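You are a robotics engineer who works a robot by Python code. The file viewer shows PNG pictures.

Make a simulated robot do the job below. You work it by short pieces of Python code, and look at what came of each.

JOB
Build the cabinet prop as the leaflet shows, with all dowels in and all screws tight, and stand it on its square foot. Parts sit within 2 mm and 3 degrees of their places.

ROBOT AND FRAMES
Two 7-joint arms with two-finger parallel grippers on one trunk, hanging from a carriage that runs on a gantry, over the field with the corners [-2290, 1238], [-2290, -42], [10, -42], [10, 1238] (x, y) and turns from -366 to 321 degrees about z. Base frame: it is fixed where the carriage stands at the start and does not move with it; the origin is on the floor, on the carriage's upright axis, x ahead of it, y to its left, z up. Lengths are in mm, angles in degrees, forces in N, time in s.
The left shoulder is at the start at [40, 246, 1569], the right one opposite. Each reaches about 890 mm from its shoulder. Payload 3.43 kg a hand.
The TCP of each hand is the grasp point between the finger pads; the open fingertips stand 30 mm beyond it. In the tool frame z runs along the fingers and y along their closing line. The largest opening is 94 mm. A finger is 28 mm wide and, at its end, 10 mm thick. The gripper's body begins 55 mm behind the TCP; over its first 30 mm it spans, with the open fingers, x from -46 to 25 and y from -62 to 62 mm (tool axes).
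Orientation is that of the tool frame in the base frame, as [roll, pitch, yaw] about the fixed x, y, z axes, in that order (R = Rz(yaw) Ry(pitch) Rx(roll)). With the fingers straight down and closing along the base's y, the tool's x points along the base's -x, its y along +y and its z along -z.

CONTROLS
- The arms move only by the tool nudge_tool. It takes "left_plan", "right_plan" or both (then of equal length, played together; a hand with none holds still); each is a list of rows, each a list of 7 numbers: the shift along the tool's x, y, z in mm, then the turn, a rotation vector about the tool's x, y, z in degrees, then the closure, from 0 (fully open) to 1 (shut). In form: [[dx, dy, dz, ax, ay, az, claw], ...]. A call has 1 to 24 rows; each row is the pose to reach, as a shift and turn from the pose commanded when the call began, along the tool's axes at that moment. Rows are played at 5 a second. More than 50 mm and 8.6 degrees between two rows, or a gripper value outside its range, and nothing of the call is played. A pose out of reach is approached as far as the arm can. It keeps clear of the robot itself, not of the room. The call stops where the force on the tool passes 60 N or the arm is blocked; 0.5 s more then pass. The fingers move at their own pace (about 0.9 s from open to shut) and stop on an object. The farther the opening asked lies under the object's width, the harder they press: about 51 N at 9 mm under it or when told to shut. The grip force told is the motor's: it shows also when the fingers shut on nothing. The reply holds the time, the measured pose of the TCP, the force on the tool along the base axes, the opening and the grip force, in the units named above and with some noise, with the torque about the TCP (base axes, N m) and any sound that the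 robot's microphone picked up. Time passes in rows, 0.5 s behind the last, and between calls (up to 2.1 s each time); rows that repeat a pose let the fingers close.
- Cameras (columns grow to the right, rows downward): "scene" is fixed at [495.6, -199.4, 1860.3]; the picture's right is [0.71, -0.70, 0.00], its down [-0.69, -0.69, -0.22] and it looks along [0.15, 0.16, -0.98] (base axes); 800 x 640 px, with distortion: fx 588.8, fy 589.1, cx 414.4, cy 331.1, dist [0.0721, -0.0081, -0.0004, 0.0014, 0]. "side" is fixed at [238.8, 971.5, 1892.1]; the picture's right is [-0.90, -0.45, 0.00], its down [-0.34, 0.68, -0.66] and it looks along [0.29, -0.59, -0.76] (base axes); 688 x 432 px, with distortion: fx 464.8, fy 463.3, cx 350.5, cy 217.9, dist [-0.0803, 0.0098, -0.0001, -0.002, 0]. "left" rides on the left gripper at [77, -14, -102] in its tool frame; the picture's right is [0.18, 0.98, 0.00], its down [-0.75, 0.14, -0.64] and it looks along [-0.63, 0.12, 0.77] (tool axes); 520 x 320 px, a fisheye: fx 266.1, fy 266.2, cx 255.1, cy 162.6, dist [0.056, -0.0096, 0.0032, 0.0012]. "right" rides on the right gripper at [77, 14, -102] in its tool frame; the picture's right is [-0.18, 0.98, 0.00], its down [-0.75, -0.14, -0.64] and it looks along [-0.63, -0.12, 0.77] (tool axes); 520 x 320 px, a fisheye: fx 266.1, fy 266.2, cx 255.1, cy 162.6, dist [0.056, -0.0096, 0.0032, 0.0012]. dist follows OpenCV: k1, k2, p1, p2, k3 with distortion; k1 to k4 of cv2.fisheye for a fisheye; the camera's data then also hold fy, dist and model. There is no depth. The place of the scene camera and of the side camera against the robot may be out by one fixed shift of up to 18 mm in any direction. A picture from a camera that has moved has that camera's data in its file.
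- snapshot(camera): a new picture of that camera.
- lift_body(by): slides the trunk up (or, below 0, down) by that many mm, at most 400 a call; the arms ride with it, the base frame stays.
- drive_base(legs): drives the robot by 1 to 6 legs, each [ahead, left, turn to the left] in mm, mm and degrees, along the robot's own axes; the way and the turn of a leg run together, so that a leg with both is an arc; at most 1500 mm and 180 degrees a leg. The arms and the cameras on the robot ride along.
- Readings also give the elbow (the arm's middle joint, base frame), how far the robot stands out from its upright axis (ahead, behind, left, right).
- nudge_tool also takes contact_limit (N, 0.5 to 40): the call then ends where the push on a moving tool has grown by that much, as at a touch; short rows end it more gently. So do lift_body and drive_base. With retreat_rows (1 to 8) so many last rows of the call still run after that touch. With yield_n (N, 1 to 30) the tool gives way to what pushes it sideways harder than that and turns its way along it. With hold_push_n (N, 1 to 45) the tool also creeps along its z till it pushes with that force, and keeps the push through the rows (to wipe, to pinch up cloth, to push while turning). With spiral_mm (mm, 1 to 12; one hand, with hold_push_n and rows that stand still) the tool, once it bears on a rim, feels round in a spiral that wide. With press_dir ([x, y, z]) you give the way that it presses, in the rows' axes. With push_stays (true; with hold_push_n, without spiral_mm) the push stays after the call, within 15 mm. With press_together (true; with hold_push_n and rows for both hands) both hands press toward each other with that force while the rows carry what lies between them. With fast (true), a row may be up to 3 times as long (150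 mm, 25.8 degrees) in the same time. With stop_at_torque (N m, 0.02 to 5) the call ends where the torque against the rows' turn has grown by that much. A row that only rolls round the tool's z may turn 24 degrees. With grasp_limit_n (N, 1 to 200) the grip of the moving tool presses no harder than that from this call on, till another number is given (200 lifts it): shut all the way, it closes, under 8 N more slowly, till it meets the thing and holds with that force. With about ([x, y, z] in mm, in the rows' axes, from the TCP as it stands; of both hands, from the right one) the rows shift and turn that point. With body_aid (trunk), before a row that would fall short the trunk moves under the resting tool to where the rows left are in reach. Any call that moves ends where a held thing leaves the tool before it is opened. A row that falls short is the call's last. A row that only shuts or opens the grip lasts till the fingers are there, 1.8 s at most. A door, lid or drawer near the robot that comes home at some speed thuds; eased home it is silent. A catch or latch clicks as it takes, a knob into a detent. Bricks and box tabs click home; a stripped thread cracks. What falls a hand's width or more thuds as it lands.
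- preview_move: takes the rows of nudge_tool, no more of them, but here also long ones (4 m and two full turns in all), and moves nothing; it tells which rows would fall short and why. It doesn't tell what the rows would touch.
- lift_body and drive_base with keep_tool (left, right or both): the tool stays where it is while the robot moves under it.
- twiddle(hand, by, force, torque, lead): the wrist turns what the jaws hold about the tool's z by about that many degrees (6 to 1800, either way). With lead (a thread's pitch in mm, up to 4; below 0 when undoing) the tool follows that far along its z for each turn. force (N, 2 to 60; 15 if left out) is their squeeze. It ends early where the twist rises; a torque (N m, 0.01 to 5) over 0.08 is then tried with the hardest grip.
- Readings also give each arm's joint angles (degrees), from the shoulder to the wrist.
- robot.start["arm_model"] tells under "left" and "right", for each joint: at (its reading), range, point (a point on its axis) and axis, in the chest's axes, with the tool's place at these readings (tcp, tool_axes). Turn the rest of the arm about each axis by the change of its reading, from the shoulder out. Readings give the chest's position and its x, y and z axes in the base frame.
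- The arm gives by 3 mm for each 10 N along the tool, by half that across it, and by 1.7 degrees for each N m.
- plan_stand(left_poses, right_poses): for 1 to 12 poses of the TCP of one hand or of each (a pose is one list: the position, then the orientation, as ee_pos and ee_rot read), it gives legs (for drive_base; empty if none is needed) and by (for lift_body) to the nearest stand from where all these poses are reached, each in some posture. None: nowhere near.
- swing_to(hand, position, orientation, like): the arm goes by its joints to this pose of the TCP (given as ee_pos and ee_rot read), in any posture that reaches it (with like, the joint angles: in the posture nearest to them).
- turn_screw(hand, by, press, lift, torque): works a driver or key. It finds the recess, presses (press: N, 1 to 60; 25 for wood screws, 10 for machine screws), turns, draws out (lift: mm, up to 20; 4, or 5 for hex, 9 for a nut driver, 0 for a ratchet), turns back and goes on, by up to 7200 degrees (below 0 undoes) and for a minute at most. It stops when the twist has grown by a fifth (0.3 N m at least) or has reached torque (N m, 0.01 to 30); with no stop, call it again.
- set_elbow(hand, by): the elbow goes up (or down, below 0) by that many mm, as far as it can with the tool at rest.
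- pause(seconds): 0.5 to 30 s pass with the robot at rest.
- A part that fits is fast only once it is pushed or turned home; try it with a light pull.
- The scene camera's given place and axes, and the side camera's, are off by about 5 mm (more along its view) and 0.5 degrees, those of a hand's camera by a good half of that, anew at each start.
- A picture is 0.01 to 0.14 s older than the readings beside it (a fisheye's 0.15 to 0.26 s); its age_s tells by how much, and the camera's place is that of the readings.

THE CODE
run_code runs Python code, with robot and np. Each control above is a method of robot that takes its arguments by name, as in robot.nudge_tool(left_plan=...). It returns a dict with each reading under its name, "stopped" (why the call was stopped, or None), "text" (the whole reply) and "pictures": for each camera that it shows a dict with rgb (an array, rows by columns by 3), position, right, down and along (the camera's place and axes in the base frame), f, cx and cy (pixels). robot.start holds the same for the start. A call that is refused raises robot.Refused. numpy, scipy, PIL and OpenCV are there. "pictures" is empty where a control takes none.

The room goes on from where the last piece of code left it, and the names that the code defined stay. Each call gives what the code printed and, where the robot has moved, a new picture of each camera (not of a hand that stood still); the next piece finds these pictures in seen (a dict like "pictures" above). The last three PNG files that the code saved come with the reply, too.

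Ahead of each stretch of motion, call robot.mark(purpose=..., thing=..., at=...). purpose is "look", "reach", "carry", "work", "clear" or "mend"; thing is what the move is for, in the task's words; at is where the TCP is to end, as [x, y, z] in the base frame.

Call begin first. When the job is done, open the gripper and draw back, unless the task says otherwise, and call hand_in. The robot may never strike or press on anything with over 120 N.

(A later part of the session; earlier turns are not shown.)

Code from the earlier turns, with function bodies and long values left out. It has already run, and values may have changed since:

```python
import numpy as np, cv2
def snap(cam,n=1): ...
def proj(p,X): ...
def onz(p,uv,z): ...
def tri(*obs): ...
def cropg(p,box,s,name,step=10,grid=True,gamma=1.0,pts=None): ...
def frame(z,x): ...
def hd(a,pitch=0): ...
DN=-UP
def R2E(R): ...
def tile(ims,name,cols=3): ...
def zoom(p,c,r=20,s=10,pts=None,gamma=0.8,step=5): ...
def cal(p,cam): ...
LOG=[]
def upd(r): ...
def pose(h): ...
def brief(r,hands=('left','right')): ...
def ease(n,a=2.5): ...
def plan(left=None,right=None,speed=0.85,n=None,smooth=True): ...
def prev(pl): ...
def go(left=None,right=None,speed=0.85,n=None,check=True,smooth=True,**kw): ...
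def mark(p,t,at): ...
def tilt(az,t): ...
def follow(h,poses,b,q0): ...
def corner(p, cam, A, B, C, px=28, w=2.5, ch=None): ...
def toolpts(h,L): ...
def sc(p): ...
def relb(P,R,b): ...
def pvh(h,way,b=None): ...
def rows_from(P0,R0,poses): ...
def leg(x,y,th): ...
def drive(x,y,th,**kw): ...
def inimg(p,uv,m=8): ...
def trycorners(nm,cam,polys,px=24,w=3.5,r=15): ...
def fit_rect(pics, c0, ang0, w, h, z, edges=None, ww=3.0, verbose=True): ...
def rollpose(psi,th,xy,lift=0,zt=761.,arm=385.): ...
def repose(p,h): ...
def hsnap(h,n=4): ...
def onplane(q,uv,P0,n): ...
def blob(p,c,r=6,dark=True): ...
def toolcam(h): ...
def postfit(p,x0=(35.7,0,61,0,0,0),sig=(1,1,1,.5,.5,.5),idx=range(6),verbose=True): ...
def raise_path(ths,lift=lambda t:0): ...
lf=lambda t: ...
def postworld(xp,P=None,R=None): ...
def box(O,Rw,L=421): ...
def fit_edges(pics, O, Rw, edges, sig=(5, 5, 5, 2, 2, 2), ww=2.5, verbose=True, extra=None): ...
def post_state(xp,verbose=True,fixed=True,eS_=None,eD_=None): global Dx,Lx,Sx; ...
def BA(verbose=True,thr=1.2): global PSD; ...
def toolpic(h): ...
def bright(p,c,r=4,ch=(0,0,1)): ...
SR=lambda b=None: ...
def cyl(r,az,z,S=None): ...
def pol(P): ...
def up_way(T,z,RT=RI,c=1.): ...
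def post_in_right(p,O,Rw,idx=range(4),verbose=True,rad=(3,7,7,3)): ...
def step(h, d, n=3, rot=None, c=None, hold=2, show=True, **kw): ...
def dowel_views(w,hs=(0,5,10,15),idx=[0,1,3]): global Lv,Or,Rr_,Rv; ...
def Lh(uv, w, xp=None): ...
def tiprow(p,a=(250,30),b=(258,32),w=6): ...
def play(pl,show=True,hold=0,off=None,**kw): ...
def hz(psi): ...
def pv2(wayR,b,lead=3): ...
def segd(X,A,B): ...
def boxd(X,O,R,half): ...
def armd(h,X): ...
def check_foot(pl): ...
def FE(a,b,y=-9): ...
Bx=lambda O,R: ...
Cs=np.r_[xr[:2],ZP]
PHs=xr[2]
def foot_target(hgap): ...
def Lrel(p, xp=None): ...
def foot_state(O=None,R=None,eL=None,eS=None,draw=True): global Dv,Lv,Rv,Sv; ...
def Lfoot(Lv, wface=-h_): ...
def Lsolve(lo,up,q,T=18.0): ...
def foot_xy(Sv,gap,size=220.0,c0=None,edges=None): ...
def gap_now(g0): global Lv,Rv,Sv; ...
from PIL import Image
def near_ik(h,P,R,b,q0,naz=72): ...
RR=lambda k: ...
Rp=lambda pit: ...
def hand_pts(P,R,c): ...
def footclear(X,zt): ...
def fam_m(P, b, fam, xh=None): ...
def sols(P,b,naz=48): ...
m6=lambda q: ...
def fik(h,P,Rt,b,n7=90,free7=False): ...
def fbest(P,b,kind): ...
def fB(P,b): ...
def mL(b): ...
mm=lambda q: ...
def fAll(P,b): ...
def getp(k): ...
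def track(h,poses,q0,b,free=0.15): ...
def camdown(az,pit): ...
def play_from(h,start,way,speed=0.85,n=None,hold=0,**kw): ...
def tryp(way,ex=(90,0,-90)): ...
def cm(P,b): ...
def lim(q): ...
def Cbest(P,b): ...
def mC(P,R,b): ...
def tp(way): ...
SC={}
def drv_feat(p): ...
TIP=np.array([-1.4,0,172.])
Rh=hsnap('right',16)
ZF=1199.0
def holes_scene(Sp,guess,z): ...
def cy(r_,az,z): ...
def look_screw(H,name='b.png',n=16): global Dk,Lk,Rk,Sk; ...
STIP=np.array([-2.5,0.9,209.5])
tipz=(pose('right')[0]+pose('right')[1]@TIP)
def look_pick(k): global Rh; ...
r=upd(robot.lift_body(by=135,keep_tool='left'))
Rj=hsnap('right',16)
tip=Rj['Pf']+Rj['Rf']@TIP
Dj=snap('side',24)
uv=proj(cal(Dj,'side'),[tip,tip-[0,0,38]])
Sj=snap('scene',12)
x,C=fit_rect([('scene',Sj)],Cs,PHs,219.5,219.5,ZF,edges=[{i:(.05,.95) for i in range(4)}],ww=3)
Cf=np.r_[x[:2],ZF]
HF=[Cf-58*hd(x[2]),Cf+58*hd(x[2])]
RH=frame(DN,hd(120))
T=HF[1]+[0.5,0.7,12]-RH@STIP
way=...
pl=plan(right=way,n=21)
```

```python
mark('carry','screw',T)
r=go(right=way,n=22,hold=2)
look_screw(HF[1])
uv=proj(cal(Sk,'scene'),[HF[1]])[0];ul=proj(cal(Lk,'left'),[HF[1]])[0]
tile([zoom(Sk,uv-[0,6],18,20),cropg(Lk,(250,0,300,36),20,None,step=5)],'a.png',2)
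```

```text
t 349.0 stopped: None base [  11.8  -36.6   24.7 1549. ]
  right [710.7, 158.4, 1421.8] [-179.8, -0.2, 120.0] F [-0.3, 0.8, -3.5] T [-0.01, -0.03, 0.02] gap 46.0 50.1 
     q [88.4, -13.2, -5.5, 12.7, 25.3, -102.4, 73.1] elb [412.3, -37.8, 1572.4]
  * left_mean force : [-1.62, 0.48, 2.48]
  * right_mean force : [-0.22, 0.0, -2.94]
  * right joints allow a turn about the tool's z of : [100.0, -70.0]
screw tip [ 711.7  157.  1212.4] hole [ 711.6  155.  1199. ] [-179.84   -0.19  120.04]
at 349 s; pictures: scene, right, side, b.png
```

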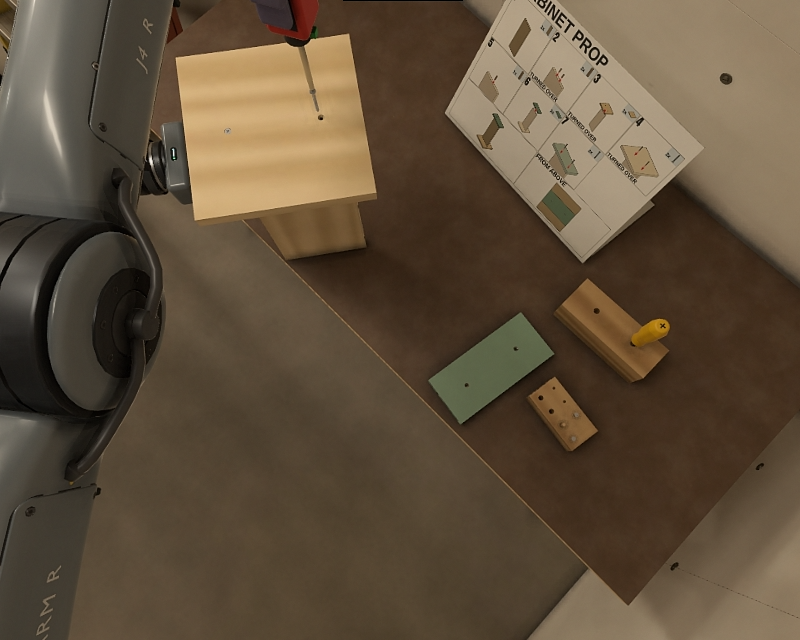

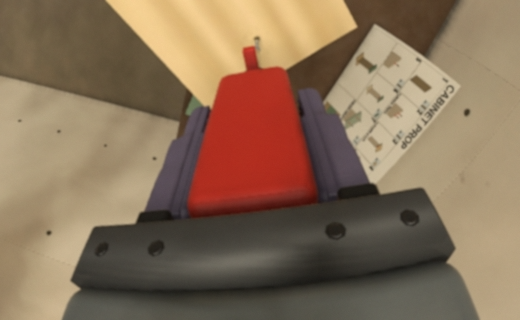

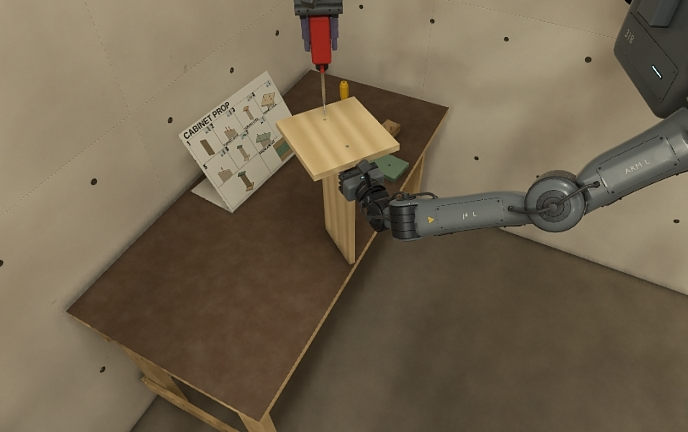

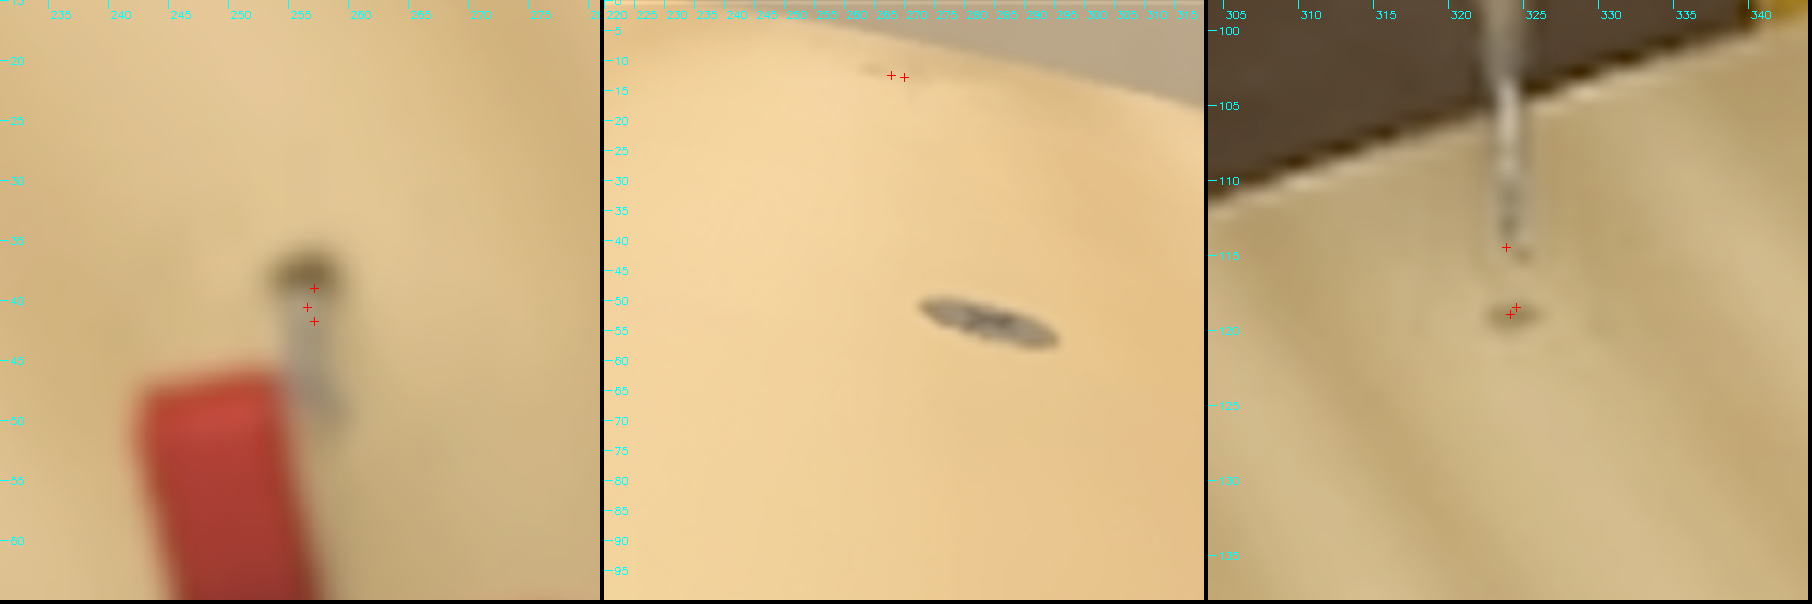

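```python
Image.fromarray(cropg(Sk,(303,88,335,124),24,None,step=5)).save('c.png')
```

```text
at 349 s; pictures: c.png
```

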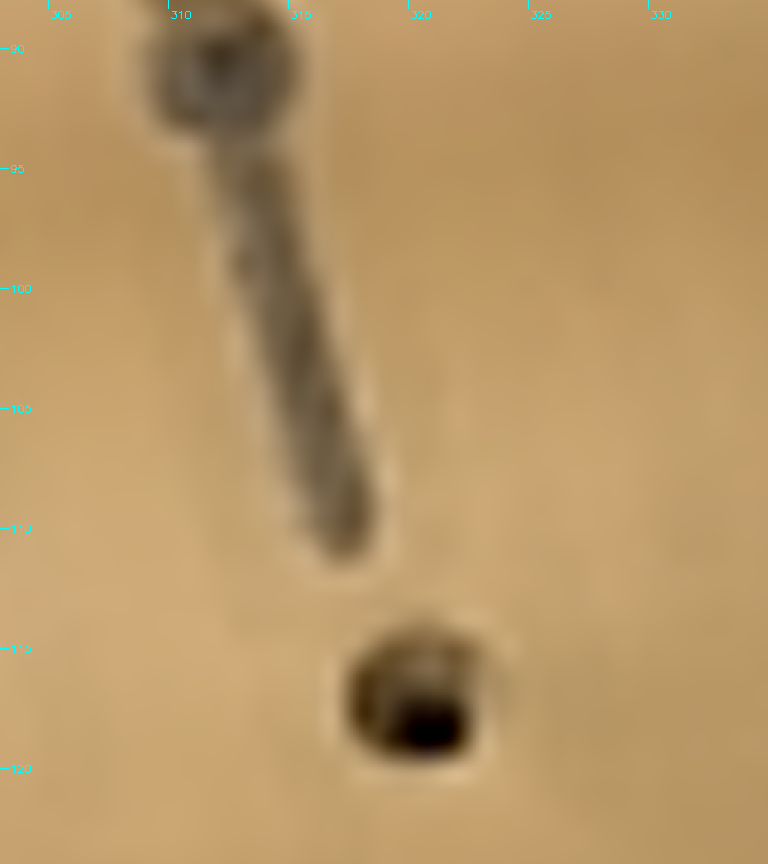

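```python
qs,qd=cal(Sk,'scene'),cal(Dk,'side')
a=tri((qd,(324.2,115.0)),(qs,(317.6,111.8)));b=tri((qd,(324.3,118.9)),(qs,(320.4,116.9)));print(a,b,b[0]-a[0])
st=Rk['Pf']+Rk['Rf']@STIP
a=onz(qs,np.array([(317.6,111.8)]),st[2])[0];b=onz(qs,np.array([(320.4,116.9)]),1199.3)[0];dd=b-a;print(a,b,dd)
mark('carry','screw',pose('right')[0]+dd+[0,0,4])
r=step('right',dd+[0,0,4.5],n=3,hold=2)
look_screw(HF[1])
Image.fromarray(cropg(Sk,(303,88,335,124),24,None,step=5)).save('c.png')
```

```text
(array([ 710.7 ,  156.4 , 1210.44]), [array([0.2, 0.1]), array([ 0.2 , -0.41])]) (array([ 711.88,  155.76, 1198.19]), [array([0.01, 0.01]), array([ 0.01, -0.03])]) [  1.18  -0.64 -12.24]
[ 709.51  155.05 1212.39] [ 711.48  155.12 1199.3 ] [  1.98   0.07 -13.09]
t 350.1 stopped: None base [  11.8  -36.6   24.7 1549.1]
  right [713.1, 157.4, 1412.2] [-179.7, -0.2, 120.0] F [-0.2, -0.3, -3.5] T [-0.01, 0.05, -0.05] gap 46.0 50.5 
     q [86.8, -12.8, -5.2, 14.2, 22.3, -102.2, 75.7] elb [417.2, -36.9, 1561.0]
  * left_mean force : [-1.28, 1.34, 2.46]
  * right_mean force : [-0.26, -0.36, -3.47]
  * right joints allow a turn about the tool's z of : [100.0, -80.0]
screw tip [ 713.8  156.1 1202.7] hole [ 711.6  155.  1199. ] [-179.75   -0.2   120.01]
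at 350 s; pictures: scene, right, side, b.png, c.png
```

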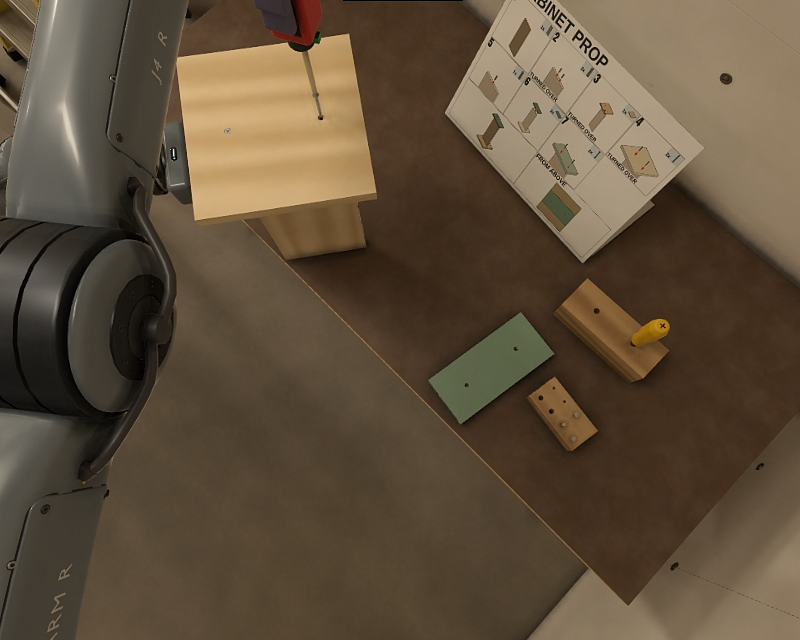

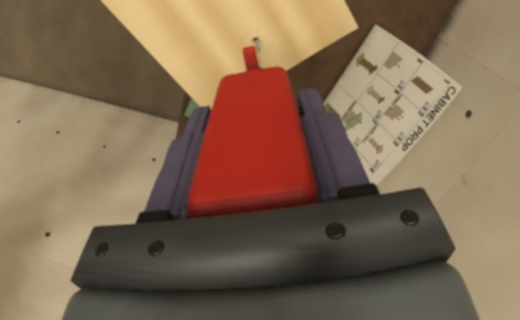

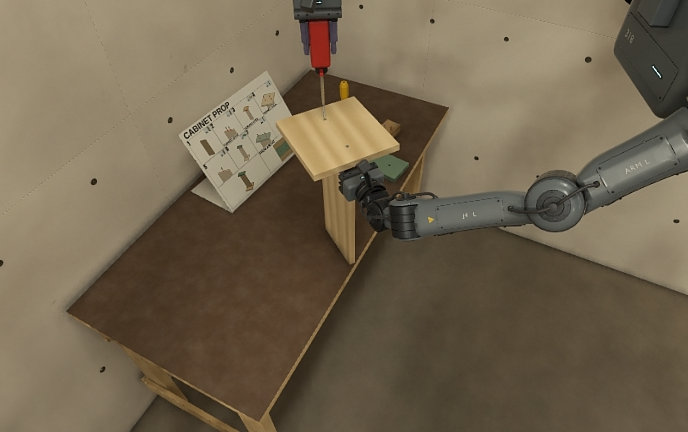

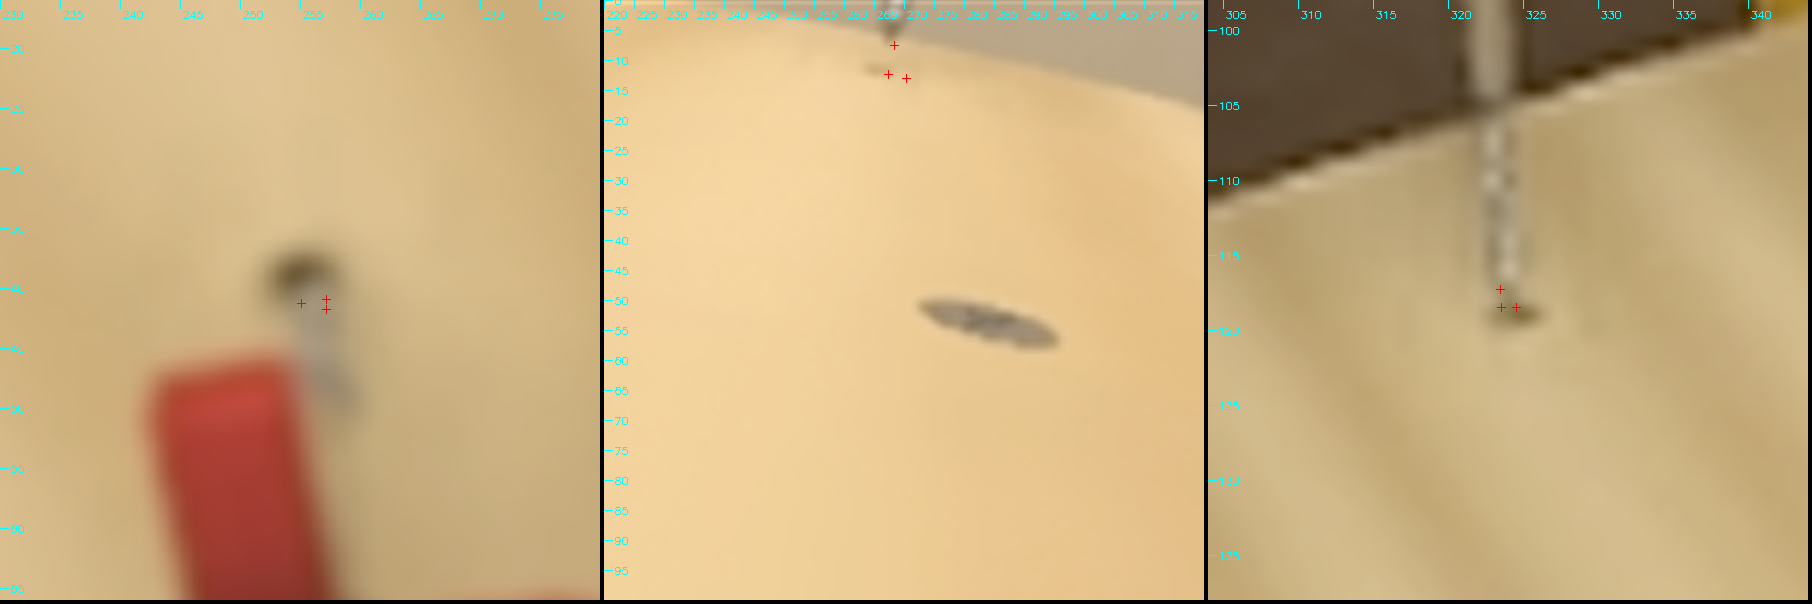

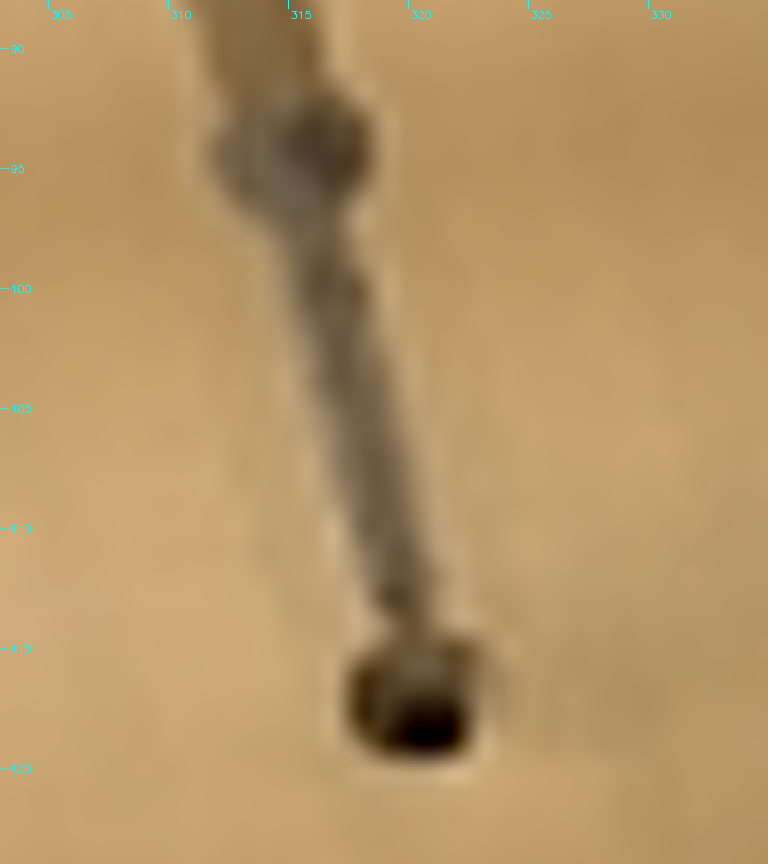

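```python
P0s=pose('right')[0]
mark('work','screw',P0s-[0,0,43])
r=upd(robot.turn_screw(hand='right',by=7200,press=25,lift=15));brief(r)
look_screw(HF[1])
tile([cropg(Sk,(303,95,335,127),22,None,step=5),cropg(Lk,(250,0,290,32),22,None,step=5)],'c.png',2)
```

```text
t 378.4 stopped: the bit climbs out: the screw is home, or wants a harder push base [  11.8  -36.6   24.7 1549.1]
  left [626.5, 214.1, 1142.2] [1.7, -88.9, 143.2] F [-1.8, 0.9, -1.0] T [-0.02, -0.1, 0.03] gap 22.4 50.6 
     q [42.0, 4.4, -40.7, 32.9, -31.3, 36.3, -167.3] elb [165.1, 307.7, 1316.1]
  right [709.6, 156.7, 1366.4] [179.6, 0.5, 120.9] F [-0.2, 0.2, -2.5] T [0.05, 0.03, -0.01] gap 46.0 50.5 
     q [80.4, -13.5, -8.7, 18.9, 32.2, -100.8, 66.7] elb [411.5, -35.4, 1526.0]
  * turned : 0.0
screw tip [ 713.8  154.2 1157. ] hole [ 711.6  155.  1199. ] [179.6    0.52 120.92]
at 379 s; pictures: scene, right, side, b.png, c.png
```

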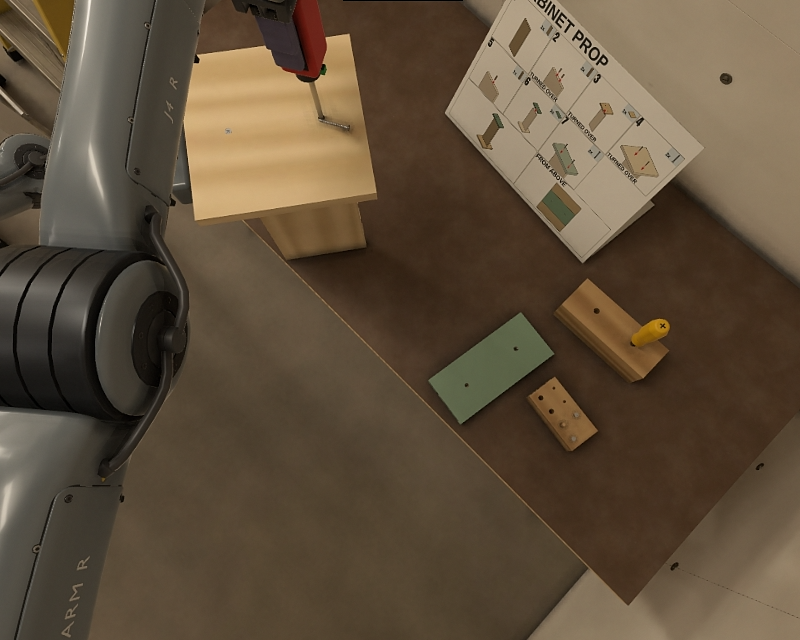

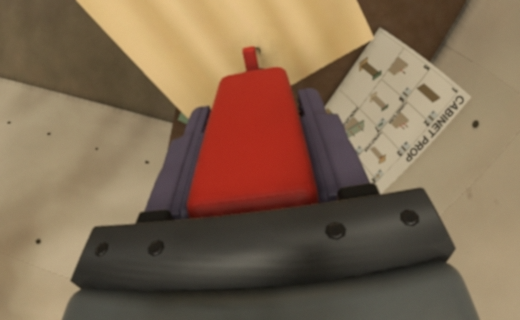

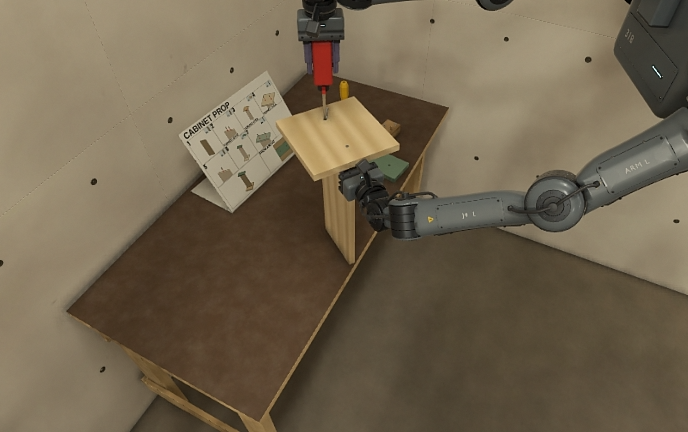

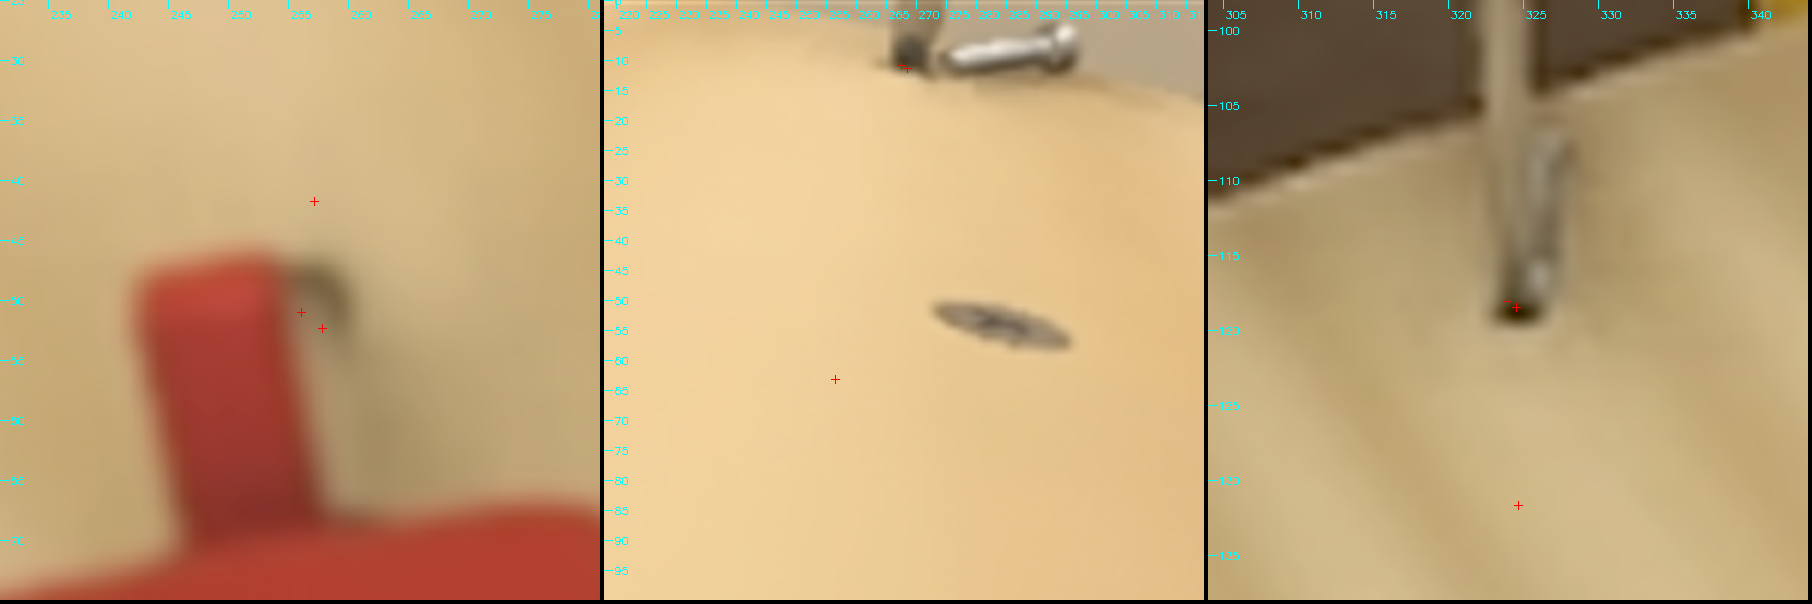

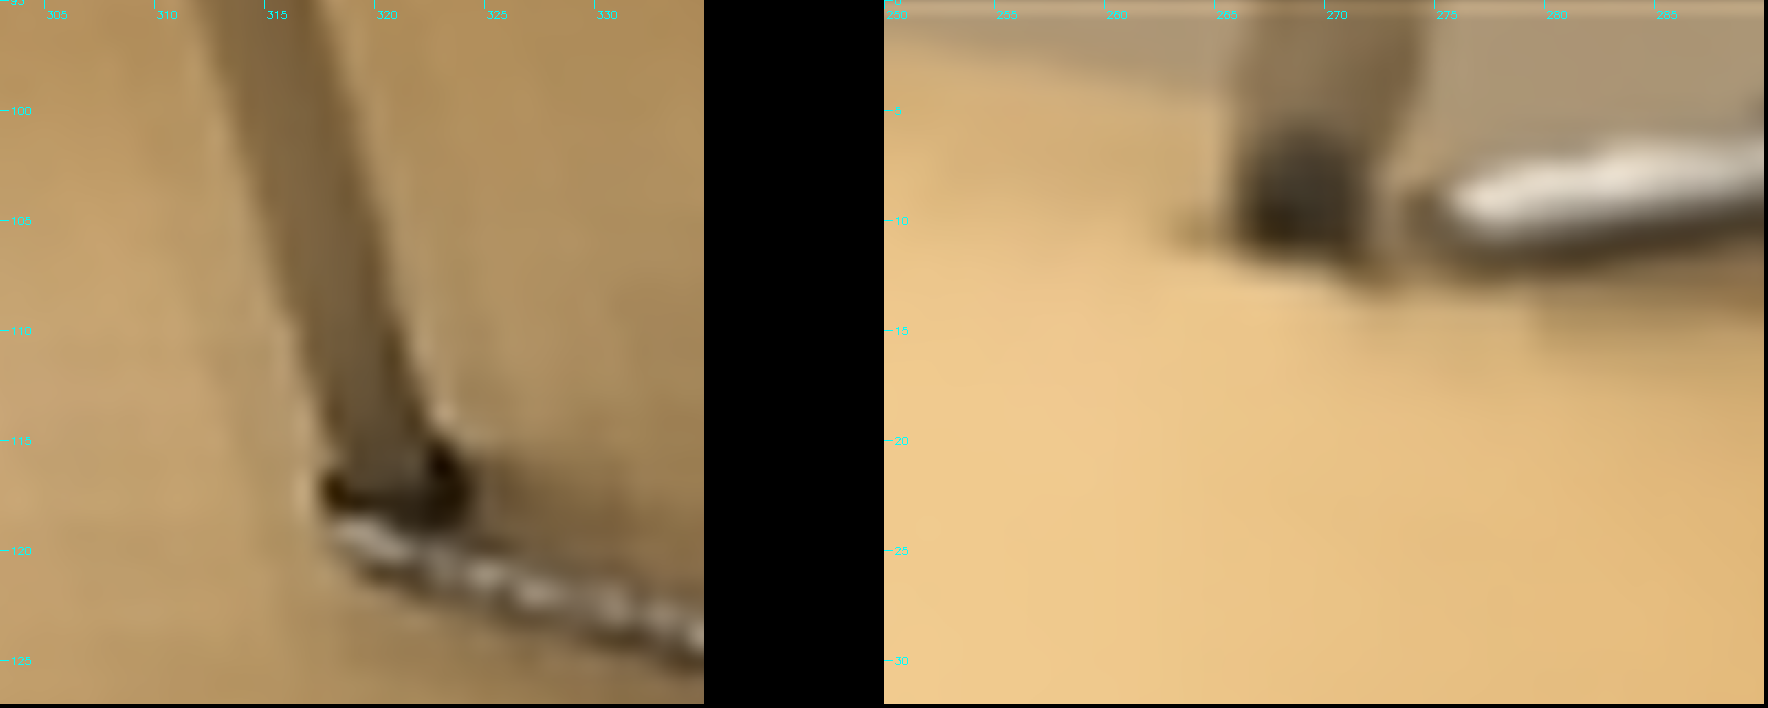

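```python
Image.fromarray(cropg(Sk,(305,100,375,145),16,None,step=5)).save('c.png')
qs=cal(Sk,'scene')
x,C=fit_rect([('scene',Sk)],Cs,PHs,219.5,219.5,ZF,edges=[{0:(.05,.95),1:(.05,.95),2:(.05,.95),3:(.05,.95)}],ww=3)
print(LOG[-1].keys());print(r['text'])
```

```text
fit [664.5  187.74 -35.23] [(0, 0, 0.16, 0.09), (0, 1, 0.1, 0.06), (0, 2, 0.2, 0.3), (0, 3, 0.31, 0.23)]
dict_keys(['stopped', 'text', 'time_s', 'left_ee_pos', 'left_ee_rot', 'left_contact_force', 'left_ft_torque', 'left_finger_gap', 'left_grip_force', 'left_joint angles', 'left_elbow', 'right_ee_pos', 'right_ee_rot', 'right_contact_force', 'right_ft_torque', 'right_finger_gap', 'right_grip_force', 'right_joint angles', 'right_elbow', 'trunk travel left (down, up)', 'robot x, y, heading', 'stands out', 'chest position', 'chest axes', 'turned'])
time_s: 378.4
left_ee_pos: [626.5, 214.1, 1142.2]
left_ee_rot: [1.7, -88.9, 143.2]
left_contact_force: [-1.8, 0.9, -1.0]
left_ft_torque: [-0.02, -0.1, 0.03]
left_finger_gap: 22.4
left_grip_force: 50.6
left_joint angles: [42.0, 4.4, -40.7, 32.9, -31.3, 36.3, -167.3]
left_elbow: [165.1, 307.7, 1316.1]
right_ee_pos: [709.6, 156.7, 1366.4]
right_ee_rot: [179.6, 0.5, 120.9]
right_contact_force: [-0.2, 0.2, -2.5]
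right_ft_torque: [0.05, 0.03, -0.01]
right_finger_gap: 46.0
right_grip_force: 50.5
right_joint angles: [80.4, -13.5, -8.7, 18.9, 32.2, -100.8, 66.7]
right_elbow: [411.5, -35.4, 1526.0]
trunk travel left (down, up): [-702.0, 79.0]
robot x, y, heading: [11.8, -36.6, 24.7]
stands out: [768.0, 94.0, 331.0, 315.0]
chest position: [9.5, -39.5, 1549.1]
chest axes: [[0.9091, 0.4166, -0.0003], [-0.4166, 0.9091, 0.0001], [0.0003, 0.0001, 1.0]]
turned: 0.0
stopped: the bit climbs out: the screw is home, or wants a harder push
at 379 s; pictures: c.png
```

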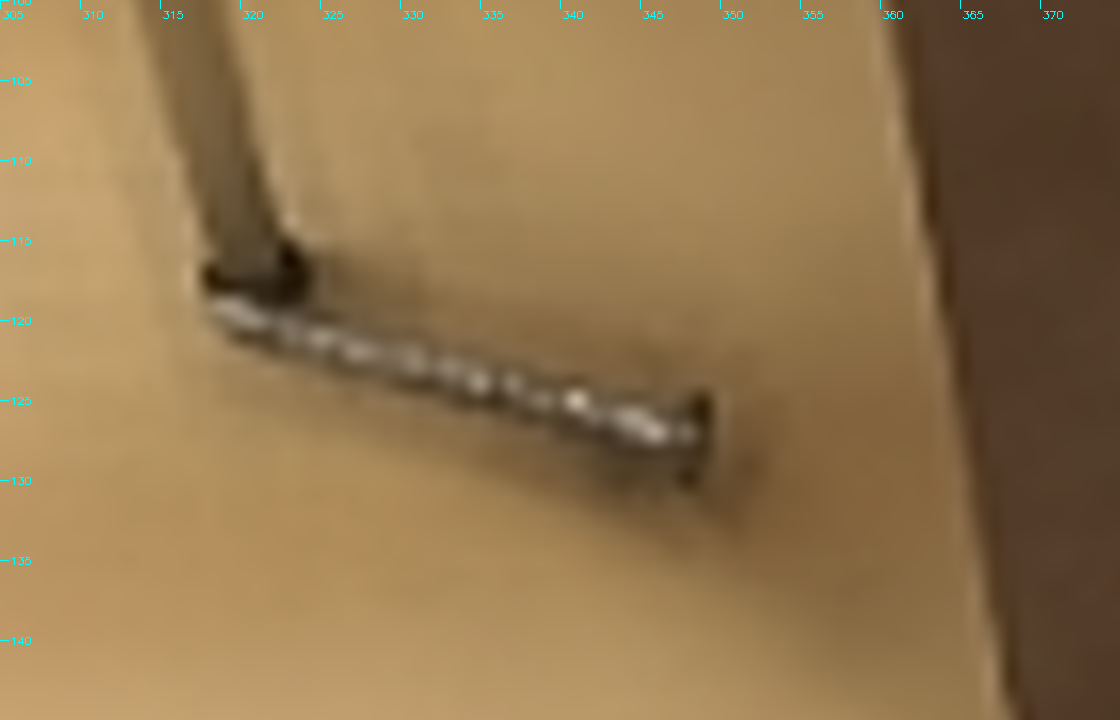

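```python
Cf=np.r_[x[:2],ZF];HF=[Cf-58*hd(x[2]),Cf+58*hd(x[2])]
Ft=onz(qs,np.array([(316.7,118.6)]),ZF+2)[0];Fh=onz(qs,np.array([(349,127.6)]),ZF+4)[0];u=(Fh-Ft);print(Ft,Fh,np.linalg.norm(u),np.degrees(np.arctan2(u[1],u[0])),HF[1])
u[2]=0;u/=np.linalg.norm(u);pdir=np.array([u[1],-u[0],0]);print((Ft-HF[1])@pdir,(Ft-HF[1])@u)
P,R=pose('right')
mark('mend','screw',P+pdir*9+[0,0,5])
r=step('right',[0,0,5.5],n=3,hold=2)
look_screw(HF[1])
tile([cropg(Sk,(303,95,335,127),22,None,step=5),cropg(Lk,(250,0,290,32),22,None,step=5)],'c.png',2)
```

```text
[ 706.08  155.69 1201.  ] [ 725.5   117.82 1203.  ] 42.61182137421922 -62.849936734198806 [ 711.87  154.28 1199.  ]
4.507990588605898 -3.8993600376020607
t 379.6 stopped: None base [  11.8  -36.6   24.7 1549.1]
  right [709.6, 156.5, 1370.3] [179.7, 0.4, 121.0] F [-0.6, 0.3, -2.7] T [0.02, 0.0, 0.02] gap 46.0 50.3 
     q [80.8, -13.5, -8.8, 18.8, 32.3, -101.3, 66.6] elb [412.8, -34.6, 1528.5]
  * left_mean force : [-0.9, -0.11, 1.19]
  * right_mean force : [-0.02, -0.06, -3.11]
  * right joints allow a turn about the tool's z of : [100.0, -70.0]
screw tip [ 713.3  154.3 1161. ] hole [ 711.9  154.3 1199. ] [179.67   0.42 120.98]
at 380 s; pictures: scene, right, side, b.png, c.png
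```

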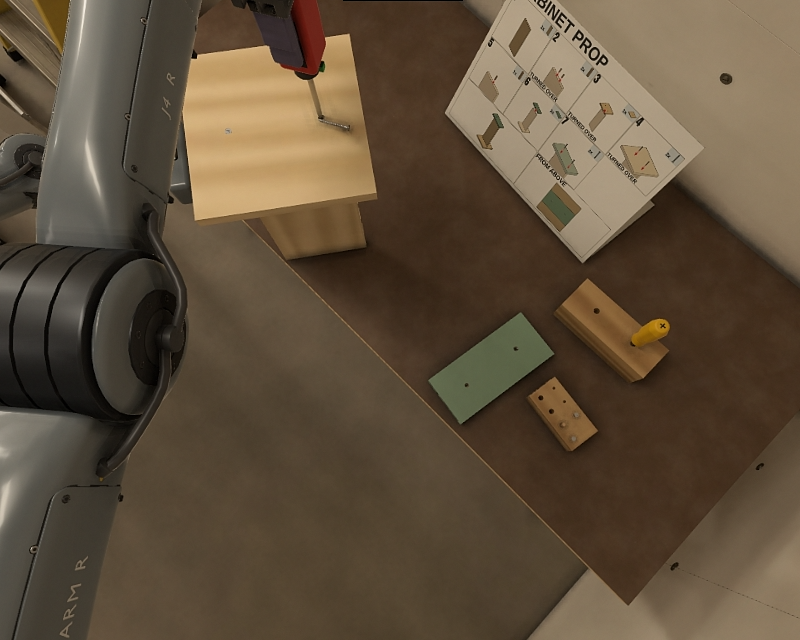

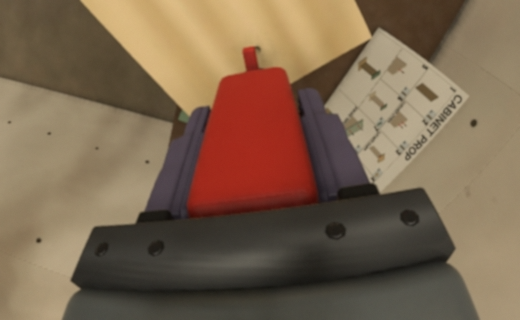

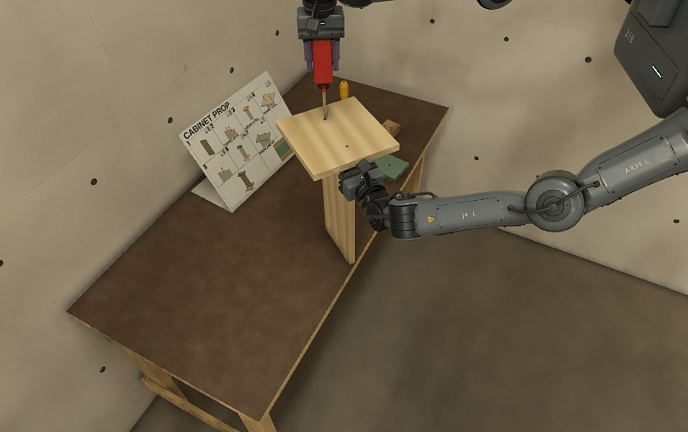

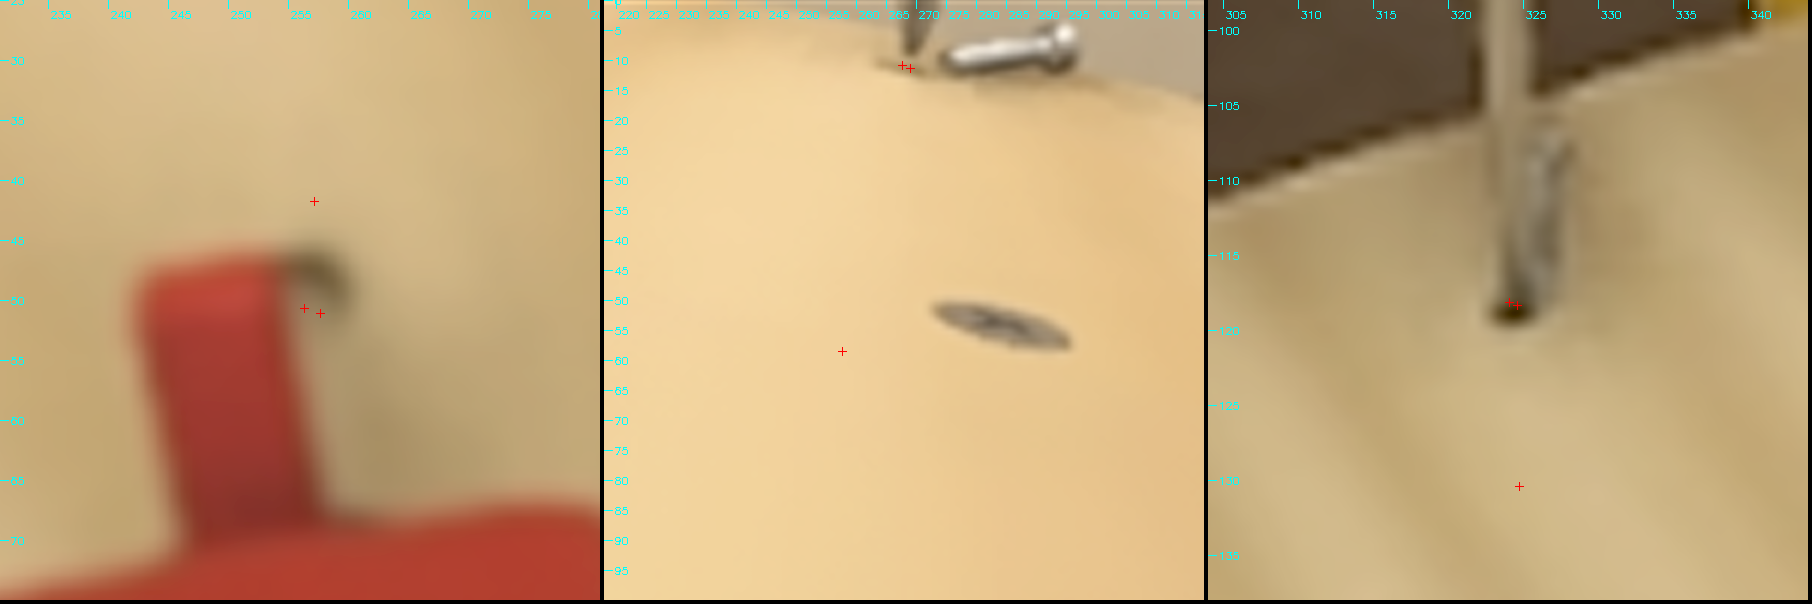

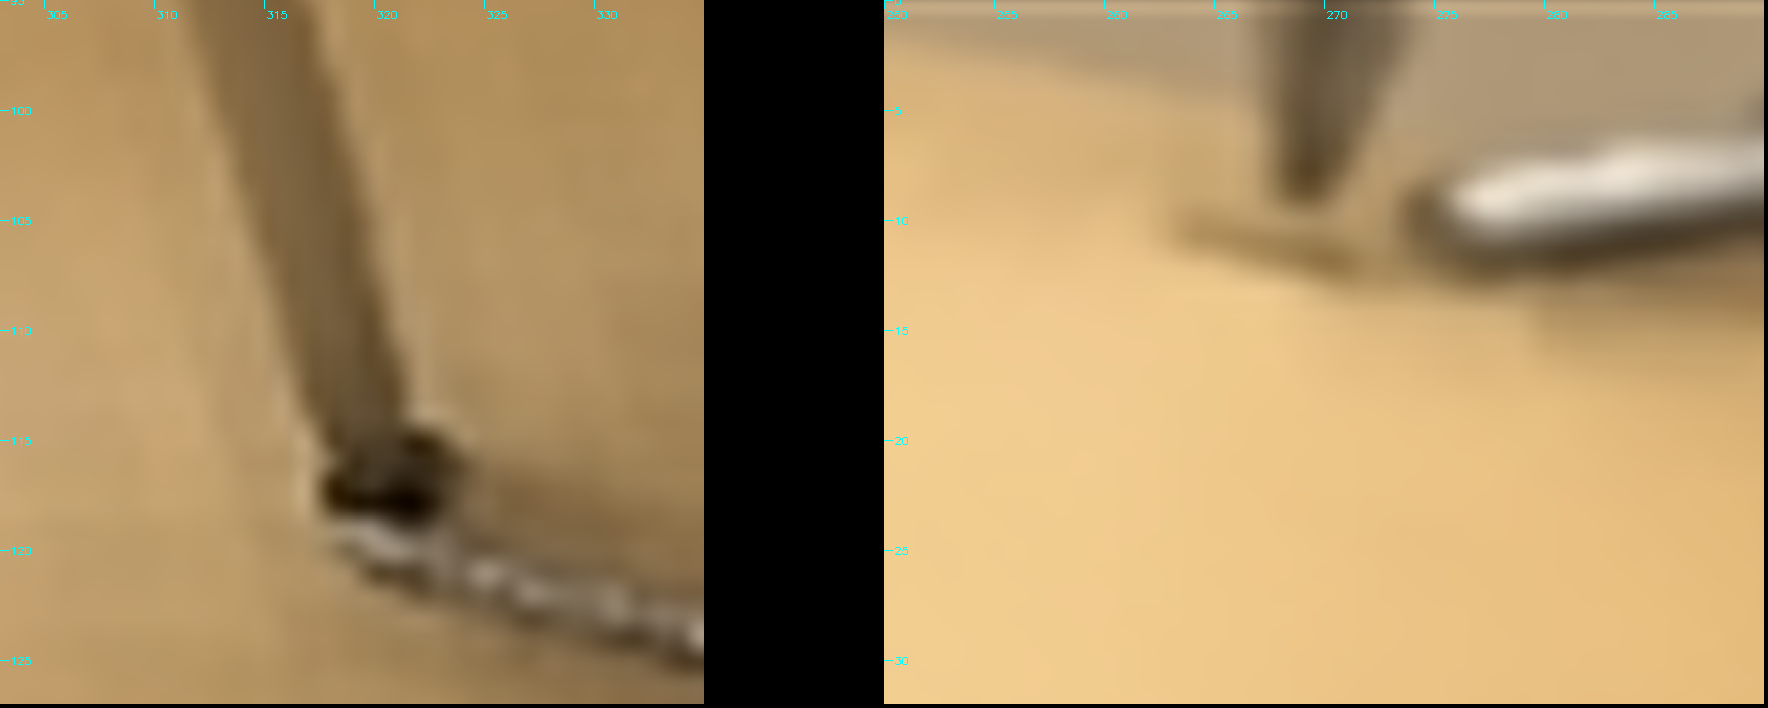

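```python
r=step('right',pdir*10+u*3+[0,0,-0.8],n=6,hold=2,contact_limit=4)
look_screw(HF[1])
tile([cropg(Sk,(295,95,365,150),12,None,step=5),cropg(Lk,(250,0,310,32),16,None,step=5)],'c.png',2)
```

```text
t 381.4 stopped: None base [  11.8  -36.6   24.7 1549.1]
  right [702.0, 150.0, 1371.0] [179.7, 0.4, 121.0] F [-0.5, 0.3, -2.9] T [0.0, -0.01, -0.04] gap 46.0 50.7 
     q [77.3, -12.6, -14.2, 25.4, 40.5, -106.3, 59.7] elb [413.6, -35.5, 1507.4]
  * left_mean force : [-0.48, 0.28, 1.48]
  * right_mean force : [-0.16, 0.03, -3.27]
  * right joints allow a turn about the tool's z of : [120.0, -60.0]
screw tip [ 705.9  147.6 1161.6] hole [ 711.9  154.3 1199. ] [179.69   0.43 120.98]
at 382 s; pictures: scene, right, side, b.png, c.png
```

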